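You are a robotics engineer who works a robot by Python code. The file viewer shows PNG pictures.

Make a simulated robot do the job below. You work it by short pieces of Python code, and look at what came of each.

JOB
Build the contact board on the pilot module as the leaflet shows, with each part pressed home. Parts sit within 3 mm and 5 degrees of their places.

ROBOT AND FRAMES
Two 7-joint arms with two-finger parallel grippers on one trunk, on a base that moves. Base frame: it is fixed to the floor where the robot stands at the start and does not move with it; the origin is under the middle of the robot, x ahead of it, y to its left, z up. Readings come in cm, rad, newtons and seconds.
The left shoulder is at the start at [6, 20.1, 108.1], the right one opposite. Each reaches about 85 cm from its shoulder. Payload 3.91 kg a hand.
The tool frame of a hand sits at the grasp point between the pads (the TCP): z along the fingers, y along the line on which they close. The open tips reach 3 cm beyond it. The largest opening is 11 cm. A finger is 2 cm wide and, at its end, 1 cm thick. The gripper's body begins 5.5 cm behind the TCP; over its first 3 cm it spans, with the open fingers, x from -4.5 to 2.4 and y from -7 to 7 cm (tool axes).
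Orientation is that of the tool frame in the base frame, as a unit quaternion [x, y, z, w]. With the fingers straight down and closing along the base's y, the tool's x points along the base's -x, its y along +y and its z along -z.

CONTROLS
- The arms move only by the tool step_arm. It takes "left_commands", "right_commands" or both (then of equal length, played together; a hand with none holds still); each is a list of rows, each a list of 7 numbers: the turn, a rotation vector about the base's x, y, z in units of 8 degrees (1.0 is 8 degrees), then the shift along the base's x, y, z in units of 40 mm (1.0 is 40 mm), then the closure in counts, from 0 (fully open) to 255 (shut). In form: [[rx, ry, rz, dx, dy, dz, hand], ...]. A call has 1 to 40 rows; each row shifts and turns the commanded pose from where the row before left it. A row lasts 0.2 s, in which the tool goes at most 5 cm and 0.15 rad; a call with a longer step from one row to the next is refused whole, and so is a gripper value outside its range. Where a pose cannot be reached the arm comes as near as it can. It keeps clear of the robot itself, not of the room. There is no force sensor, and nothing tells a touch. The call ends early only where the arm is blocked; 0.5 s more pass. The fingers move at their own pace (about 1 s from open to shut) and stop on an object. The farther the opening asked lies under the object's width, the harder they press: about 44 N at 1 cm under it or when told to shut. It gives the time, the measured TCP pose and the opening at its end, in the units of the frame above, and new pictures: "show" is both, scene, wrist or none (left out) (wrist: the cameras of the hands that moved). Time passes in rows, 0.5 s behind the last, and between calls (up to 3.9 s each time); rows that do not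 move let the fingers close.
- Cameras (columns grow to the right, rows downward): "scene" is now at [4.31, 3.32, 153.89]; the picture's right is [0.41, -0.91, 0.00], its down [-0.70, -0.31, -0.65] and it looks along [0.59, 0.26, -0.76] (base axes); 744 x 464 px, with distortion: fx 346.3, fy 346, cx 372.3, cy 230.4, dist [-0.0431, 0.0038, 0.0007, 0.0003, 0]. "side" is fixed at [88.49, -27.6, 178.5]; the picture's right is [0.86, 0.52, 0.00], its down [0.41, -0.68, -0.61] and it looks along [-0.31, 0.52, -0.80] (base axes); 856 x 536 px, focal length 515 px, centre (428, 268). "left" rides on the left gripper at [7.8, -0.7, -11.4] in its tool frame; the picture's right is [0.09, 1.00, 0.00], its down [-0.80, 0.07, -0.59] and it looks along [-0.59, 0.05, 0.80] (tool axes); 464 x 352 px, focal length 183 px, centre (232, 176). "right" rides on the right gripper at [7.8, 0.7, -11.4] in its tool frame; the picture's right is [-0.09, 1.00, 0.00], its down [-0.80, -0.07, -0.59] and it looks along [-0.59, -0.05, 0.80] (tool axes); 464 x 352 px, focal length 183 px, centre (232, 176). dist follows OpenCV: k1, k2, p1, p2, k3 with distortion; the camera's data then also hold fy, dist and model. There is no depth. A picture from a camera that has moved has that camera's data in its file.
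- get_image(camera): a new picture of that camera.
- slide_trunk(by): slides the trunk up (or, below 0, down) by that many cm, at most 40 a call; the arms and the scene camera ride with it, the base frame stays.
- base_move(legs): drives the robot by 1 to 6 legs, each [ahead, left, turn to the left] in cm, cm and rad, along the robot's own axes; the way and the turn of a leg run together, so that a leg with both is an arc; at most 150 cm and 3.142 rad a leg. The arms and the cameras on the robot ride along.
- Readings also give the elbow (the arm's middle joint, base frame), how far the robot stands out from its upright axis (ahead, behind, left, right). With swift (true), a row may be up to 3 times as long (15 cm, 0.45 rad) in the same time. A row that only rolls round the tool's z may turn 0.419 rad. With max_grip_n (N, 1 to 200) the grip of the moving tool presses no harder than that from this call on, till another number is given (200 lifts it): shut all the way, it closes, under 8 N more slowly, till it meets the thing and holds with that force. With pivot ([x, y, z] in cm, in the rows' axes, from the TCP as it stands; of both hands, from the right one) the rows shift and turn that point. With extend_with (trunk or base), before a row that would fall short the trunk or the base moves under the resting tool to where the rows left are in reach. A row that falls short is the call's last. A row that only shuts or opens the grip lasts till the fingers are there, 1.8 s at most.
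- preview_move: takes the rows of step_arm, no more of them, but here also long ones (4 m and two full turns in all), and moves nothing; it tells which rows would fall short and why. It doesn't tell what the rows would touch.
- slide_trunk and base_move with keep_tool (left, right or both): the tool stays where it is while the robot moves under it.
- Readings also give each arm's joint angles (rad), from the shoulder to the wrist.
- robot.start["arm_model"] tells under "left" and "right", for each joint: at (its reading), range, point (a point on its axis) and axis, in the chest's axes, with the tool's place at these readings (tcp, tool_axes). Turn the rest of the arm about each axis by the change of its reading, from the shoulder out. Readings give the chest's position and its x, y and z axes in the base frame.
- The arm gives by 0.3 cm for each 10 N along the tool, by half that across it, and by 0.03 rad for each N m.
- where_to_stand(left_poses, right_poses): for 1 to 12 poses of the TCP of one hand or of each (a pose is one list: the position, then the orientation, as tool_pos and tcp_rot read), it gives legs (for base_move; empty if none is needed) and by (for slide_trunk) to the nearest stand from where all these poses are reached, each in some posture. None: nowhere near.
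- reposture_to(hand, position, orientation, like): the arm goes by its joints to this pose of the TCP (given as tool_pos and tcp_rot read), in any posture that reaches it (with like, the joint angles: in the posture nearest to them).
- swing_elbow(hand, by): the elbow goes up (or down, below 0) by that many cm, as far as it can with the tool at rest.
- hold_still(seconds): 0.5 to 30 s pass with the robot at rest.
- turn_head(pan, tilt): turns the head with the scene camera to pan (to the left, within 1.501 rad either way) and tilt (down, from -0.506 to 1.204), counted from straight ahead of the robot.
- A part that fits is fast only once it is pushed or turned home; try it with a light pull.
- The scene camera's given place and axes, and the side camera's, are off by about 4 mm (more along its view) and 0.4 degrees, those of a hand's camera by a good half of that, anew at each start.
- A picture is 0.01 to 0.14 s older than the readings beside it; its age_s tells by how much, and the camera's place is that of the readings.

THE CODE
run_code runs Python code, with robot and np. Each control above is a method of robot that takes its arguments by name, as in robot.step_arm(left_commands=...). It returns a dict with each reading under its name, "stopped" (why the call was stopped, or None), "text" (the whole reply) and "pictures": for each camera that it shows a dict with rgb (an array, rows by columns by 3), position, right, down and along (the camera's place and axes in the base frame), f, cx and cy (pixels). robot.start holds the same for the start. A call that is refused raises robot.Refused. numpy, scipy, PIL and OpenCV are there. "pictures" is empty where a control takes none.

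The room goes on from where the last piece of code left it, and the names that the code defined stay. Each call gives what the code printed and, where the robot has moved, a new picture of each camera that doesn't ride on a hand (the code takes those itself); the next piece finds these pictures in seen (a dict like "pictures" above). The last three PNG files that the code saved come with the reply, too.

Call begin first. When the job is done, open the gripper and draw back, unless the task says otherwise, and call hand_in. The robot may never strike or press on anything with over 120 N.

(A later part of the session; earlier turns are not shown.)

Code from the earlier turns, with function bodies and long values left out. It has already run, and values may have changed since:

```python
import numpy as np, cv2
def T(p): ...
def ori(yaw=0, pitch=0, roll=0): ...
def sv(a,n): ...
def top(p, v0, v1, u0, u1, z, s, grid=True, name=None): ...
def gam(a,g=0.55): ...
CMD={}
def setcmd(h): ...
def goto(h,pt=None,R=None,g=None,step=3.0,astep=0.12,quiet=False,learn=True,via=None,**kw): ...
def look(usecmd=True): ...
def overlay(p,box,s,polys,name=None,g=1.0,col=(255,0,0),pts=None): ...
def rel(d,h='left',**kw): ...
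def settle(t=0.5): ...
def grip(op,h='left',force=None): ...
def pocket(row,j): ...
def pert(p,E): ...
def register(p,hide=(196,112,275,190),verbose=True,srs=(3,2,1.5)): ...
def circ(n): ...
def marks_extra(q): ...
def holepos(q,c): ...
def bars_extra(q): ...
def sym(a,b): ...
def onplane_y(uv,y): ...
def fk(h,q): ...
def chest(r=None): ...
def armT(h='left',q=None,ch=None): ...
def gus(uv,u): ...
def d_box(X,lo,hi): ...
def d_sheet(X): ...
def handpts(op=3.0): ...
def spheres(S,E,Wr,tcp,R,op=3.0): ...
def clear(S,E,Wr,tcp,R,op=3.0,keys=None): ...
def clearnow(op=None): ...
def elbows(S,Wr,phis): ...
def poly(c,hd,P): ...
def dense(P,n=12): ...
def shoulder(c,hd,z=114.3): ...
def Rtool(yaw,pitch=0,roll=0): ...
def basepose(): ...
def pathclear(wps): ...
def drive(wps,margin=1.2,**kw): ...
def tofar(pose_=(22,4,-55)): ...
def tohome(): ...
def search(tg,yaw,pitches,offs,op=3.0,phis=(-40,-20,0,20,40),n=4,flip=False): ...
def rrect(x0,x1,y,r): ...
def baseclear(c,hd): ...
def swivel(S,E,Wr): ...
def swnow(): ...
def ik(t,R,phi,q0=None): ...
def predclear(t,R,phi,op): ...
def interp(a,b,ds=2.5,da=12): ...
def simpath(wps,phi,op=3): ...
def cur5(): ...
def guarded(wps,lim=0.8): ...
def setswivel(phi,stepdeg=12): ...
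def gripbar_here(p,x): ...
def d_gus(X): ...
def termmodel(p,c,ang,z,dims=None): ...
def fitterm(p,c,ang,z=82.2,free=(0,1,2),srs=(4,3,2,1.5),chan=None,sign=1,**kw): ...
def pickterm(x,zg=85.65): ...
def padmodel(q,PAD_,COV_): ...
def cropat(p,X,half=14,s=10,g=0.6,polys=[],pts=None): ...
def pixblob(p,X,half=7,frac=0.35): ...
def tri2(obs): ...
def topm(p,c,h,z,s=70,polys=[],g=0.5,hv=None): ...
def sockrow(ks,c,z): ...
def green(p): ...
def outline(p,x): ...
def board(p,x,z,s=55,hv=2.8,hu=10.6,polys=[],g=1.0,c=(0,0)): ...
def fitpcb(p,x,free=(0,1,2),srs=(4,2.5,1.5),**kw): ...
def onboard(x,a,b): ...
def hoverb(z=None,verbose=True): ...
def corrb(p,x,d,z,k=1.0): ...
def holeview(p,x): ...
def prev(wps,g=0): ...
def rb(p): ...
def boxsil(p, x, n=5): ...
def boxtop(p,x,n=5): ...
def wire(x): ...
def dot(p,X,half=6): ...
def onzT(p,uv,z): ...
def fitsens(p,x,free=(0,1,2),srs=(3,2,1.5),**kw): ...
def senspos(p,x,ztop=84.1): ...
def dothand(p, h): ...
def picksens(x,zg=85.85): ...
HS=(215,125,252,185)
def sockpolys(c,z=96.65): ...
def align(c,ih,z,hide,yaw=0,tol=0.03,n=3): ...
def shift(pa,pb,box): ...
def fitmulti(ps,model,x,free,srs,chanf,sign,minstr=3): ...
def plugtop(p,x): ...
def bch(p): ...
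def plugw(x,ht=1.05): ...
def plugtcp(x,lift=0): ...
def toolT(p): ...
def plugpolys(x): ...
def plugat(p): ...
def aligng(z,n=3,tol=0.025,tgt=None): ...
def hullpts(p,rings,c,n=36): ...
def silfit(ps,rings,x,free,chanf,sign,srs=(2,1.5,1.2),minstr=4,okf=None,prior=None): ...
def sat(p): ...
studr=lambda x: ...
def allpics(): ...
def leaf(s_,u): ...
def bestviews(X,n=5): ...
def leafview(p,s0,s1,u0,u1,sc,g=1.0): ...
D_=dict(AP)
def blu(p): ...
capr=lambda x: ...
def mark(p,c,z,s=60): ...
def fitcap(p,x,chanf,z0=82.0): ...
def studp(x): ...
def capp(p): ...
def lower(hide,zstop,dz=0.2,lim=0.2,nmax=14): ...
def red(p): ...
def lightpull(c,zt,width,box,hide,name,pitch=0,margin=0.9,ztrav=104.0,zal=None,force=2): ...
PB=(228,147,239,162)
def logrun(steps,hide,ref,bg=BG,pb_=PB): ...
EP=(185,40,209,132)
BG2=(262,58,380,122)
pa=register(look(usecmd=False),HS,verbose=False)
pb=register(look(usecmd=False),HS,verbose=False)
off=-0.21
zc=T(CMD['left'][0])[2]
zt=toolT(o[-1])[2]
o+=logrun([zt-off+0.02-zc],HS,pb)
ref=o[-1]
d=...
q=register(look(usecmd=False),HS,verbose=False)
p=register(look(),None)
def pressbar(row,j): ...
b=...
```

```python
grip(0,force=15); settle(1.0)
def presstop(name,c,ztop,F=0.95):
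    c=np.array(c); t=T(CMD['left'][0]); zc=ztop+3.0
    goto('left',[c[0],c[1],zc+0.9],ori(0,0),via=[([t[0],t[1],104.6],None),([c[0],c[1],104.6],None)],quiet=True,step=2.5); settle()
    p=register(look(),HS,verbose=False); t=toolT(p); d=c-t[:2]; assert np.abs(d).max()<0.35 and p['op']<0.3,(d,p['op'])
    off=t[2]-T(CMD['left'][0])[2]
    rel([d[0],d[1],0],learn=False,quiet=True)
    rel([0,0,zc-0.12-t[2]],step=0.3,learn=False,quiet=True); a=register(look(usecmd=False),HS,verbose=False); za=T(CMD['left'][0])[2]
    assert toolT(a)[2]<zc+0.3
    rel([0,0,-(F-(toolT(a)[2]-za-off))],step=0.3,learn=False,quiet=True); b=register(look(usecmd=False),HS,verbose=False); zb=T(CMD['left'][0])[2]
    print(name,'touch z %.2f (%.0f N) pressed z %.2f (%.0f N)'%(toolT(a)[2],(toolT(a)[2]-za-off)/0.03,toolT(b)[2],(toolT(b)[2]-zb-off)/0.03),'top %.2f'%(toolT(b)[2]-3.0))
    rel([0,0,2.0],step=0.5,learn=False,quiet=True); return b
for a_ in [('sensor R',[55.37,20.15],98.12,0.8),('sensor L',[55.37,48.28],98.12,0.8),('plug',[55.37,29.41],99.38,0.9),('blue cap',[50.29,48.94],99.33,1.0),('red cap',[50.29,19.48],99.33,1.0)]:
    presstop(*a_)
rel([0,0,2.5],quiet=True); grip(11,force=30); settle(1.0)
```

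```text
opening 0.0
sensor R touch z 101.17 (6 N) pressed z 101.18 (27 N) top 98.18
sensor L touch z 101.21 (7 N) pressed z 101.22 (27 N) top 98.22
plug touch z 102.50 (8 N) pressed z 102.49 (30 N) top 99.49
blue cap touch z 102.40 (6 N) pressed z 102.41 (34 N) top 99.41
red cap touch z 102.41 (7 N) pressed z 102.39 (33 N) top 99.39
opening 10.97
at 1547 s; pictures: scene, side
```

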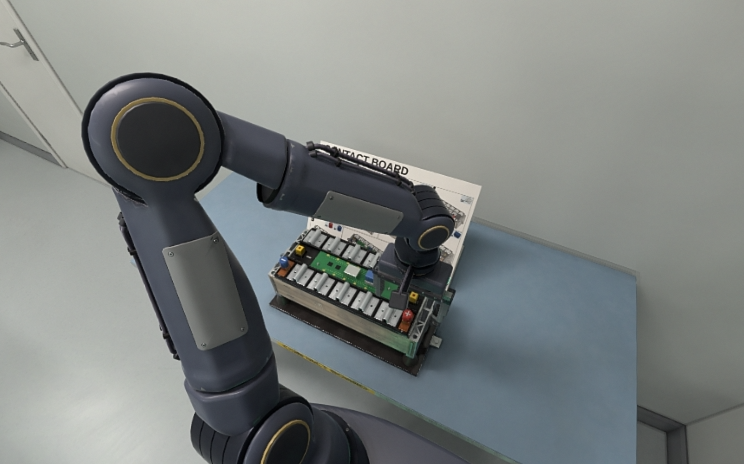

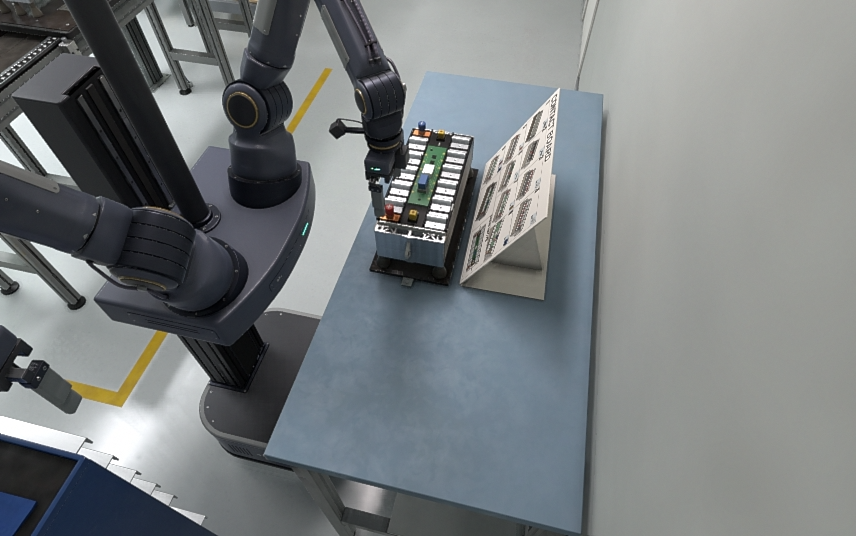

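```python
goto('left',[64,34,109],ori(0,0),via=[([52,24,109],None)],quiet=True); settle(); setcmd('left')
p=register(look(),None); pF=p
A=gam(top(p,45.5,65,13,55.5,96.6,28),0.8)
B=leafview(D_['p4'],0.8,7.6,15.8,30.6,80,0.8)
w=min(A.shape[1],B.shape[1]); sv(np.vstack([A[:,:w],B[:,:w]]),'a.png')
print(senspos(p,[55.37,20.16],98.15),senspos(p,[55.37,48.28],98.15),mark(p,[50.29,48.94],99.38),mark(p,[50.29,19.48],99.38))
goto('left',[52,34,116],ori(0,0),quiet=True)
drive([(0,8,0)])
r=settle(1.0); print(cur5(),r['left_opening'],r['right_opening'])
```

```text
register [ 0.   -0.05 -0.11] [-0.03 -0.01  0.  ] n 161 rms 0.27 sd [0.02 0.02 0.02] tool [ 63.88  33.96 108.79]
code143:4: RuntimeWarning: invalid value encountered in divide
  lo=np.percentile(g[ins],25); hi=np.percentile(g[ins],96); m=np.clip((g-lo-0.3*(hi-lo))/(0.4*(hi-lo)),0,1)*ins
[55.425 20.096 98.15 ] [55.388 48.325 98.15 ] (array([nan, nan]), np.float64(nan), np.float64(nan)) (array([nan, nan]), np.float64(nan), np.float64(nan))
path clearance {'module': 15.1, 'legs': 11.3, 'stretch': 24.9, 'col': 32.4, 'cab': 21.5}
base [-0.5  8.1] 0.1 {'module': 30.3, 'legs': 21.9, 'stretch': 40.2, 'col': 47.7, 'cab': 21.6} trunk 114.34
[ 36.726  33.953 115.982  -0.115  -0.037] 10.97 11.01
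at 1555 s; pictures: scene, side, a.png
```

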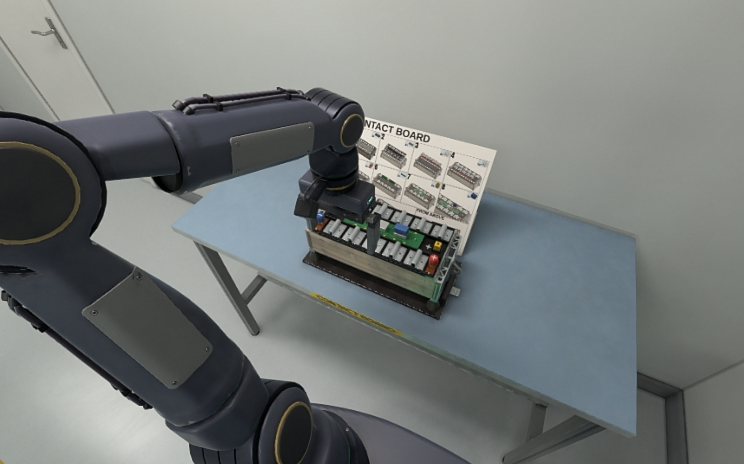

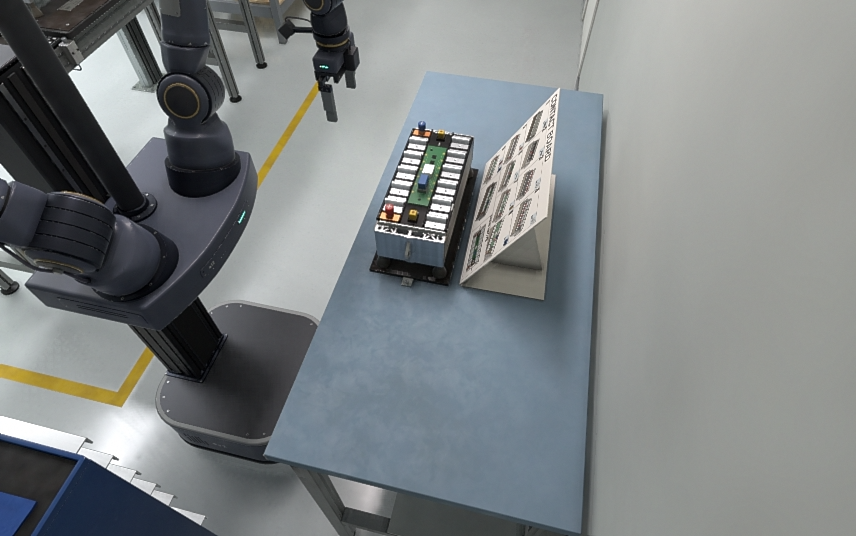

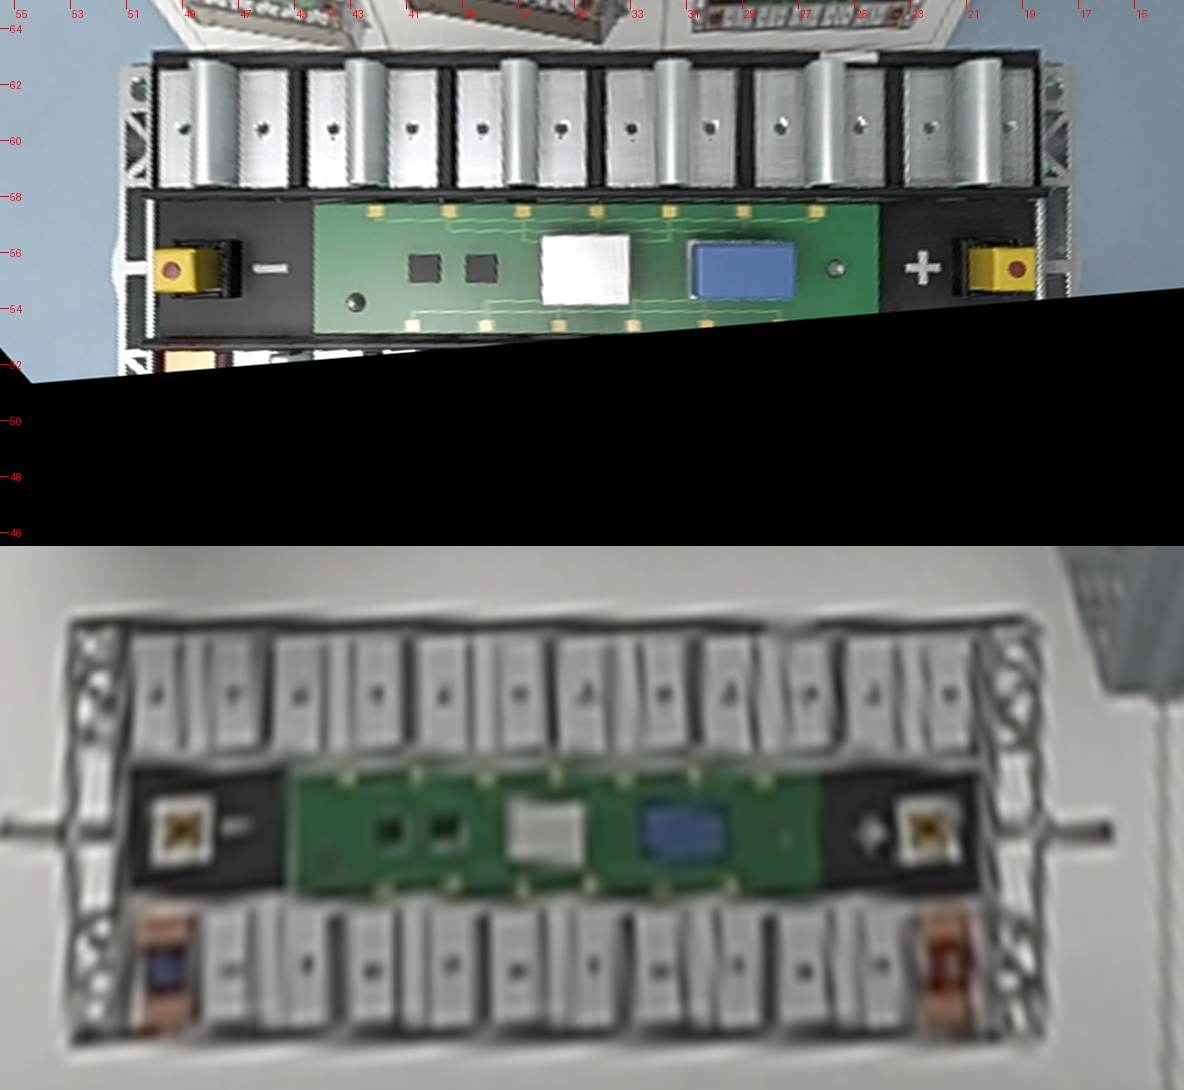

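```python
goto('left',[44,34,116],ori(0,22),quiet=True); settle(); p=look()
sv(gam(top(p,44,66,13,55.5,96.8,28),0.85),'a.png')
goto('left',[36,34,116],ori(0,0),quiet=True); r=settle(1.0); print(cur5(),r['left_opening'])
```

```text
[ 35.989  33.988 116.032  -0.011   0.089] 10.97
at 1559 s; pictures: scene, side, a.png
```

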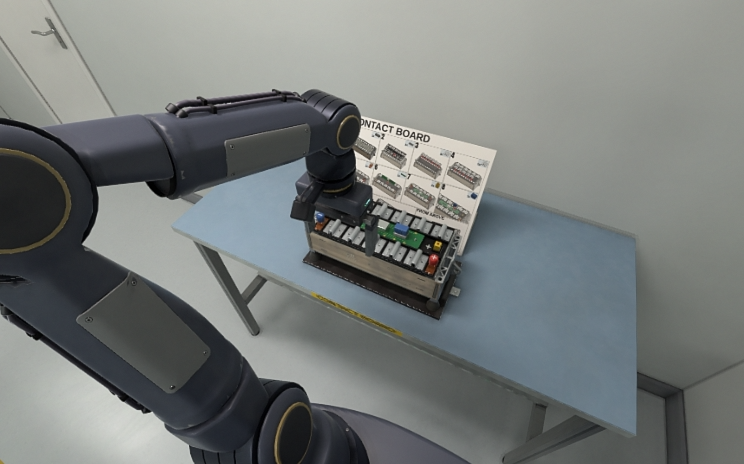

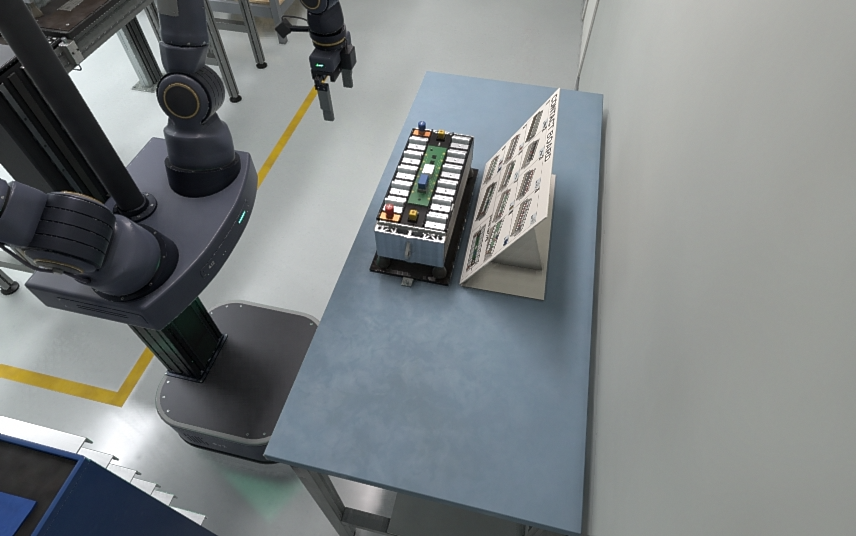

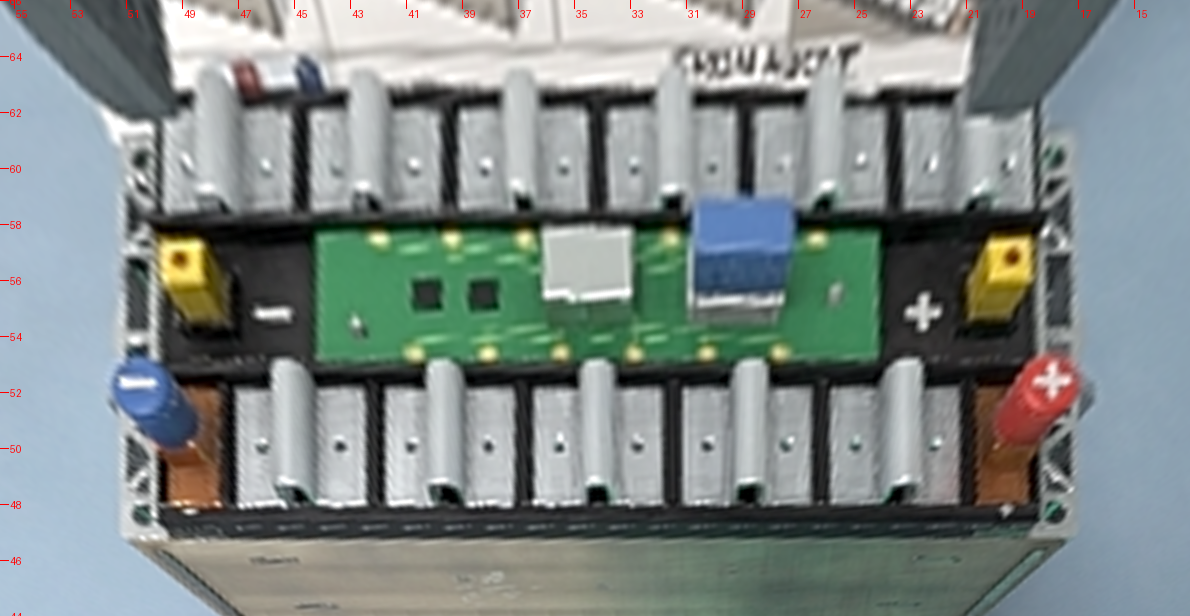

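Request:
hand_in()

```text
Handed in.
```

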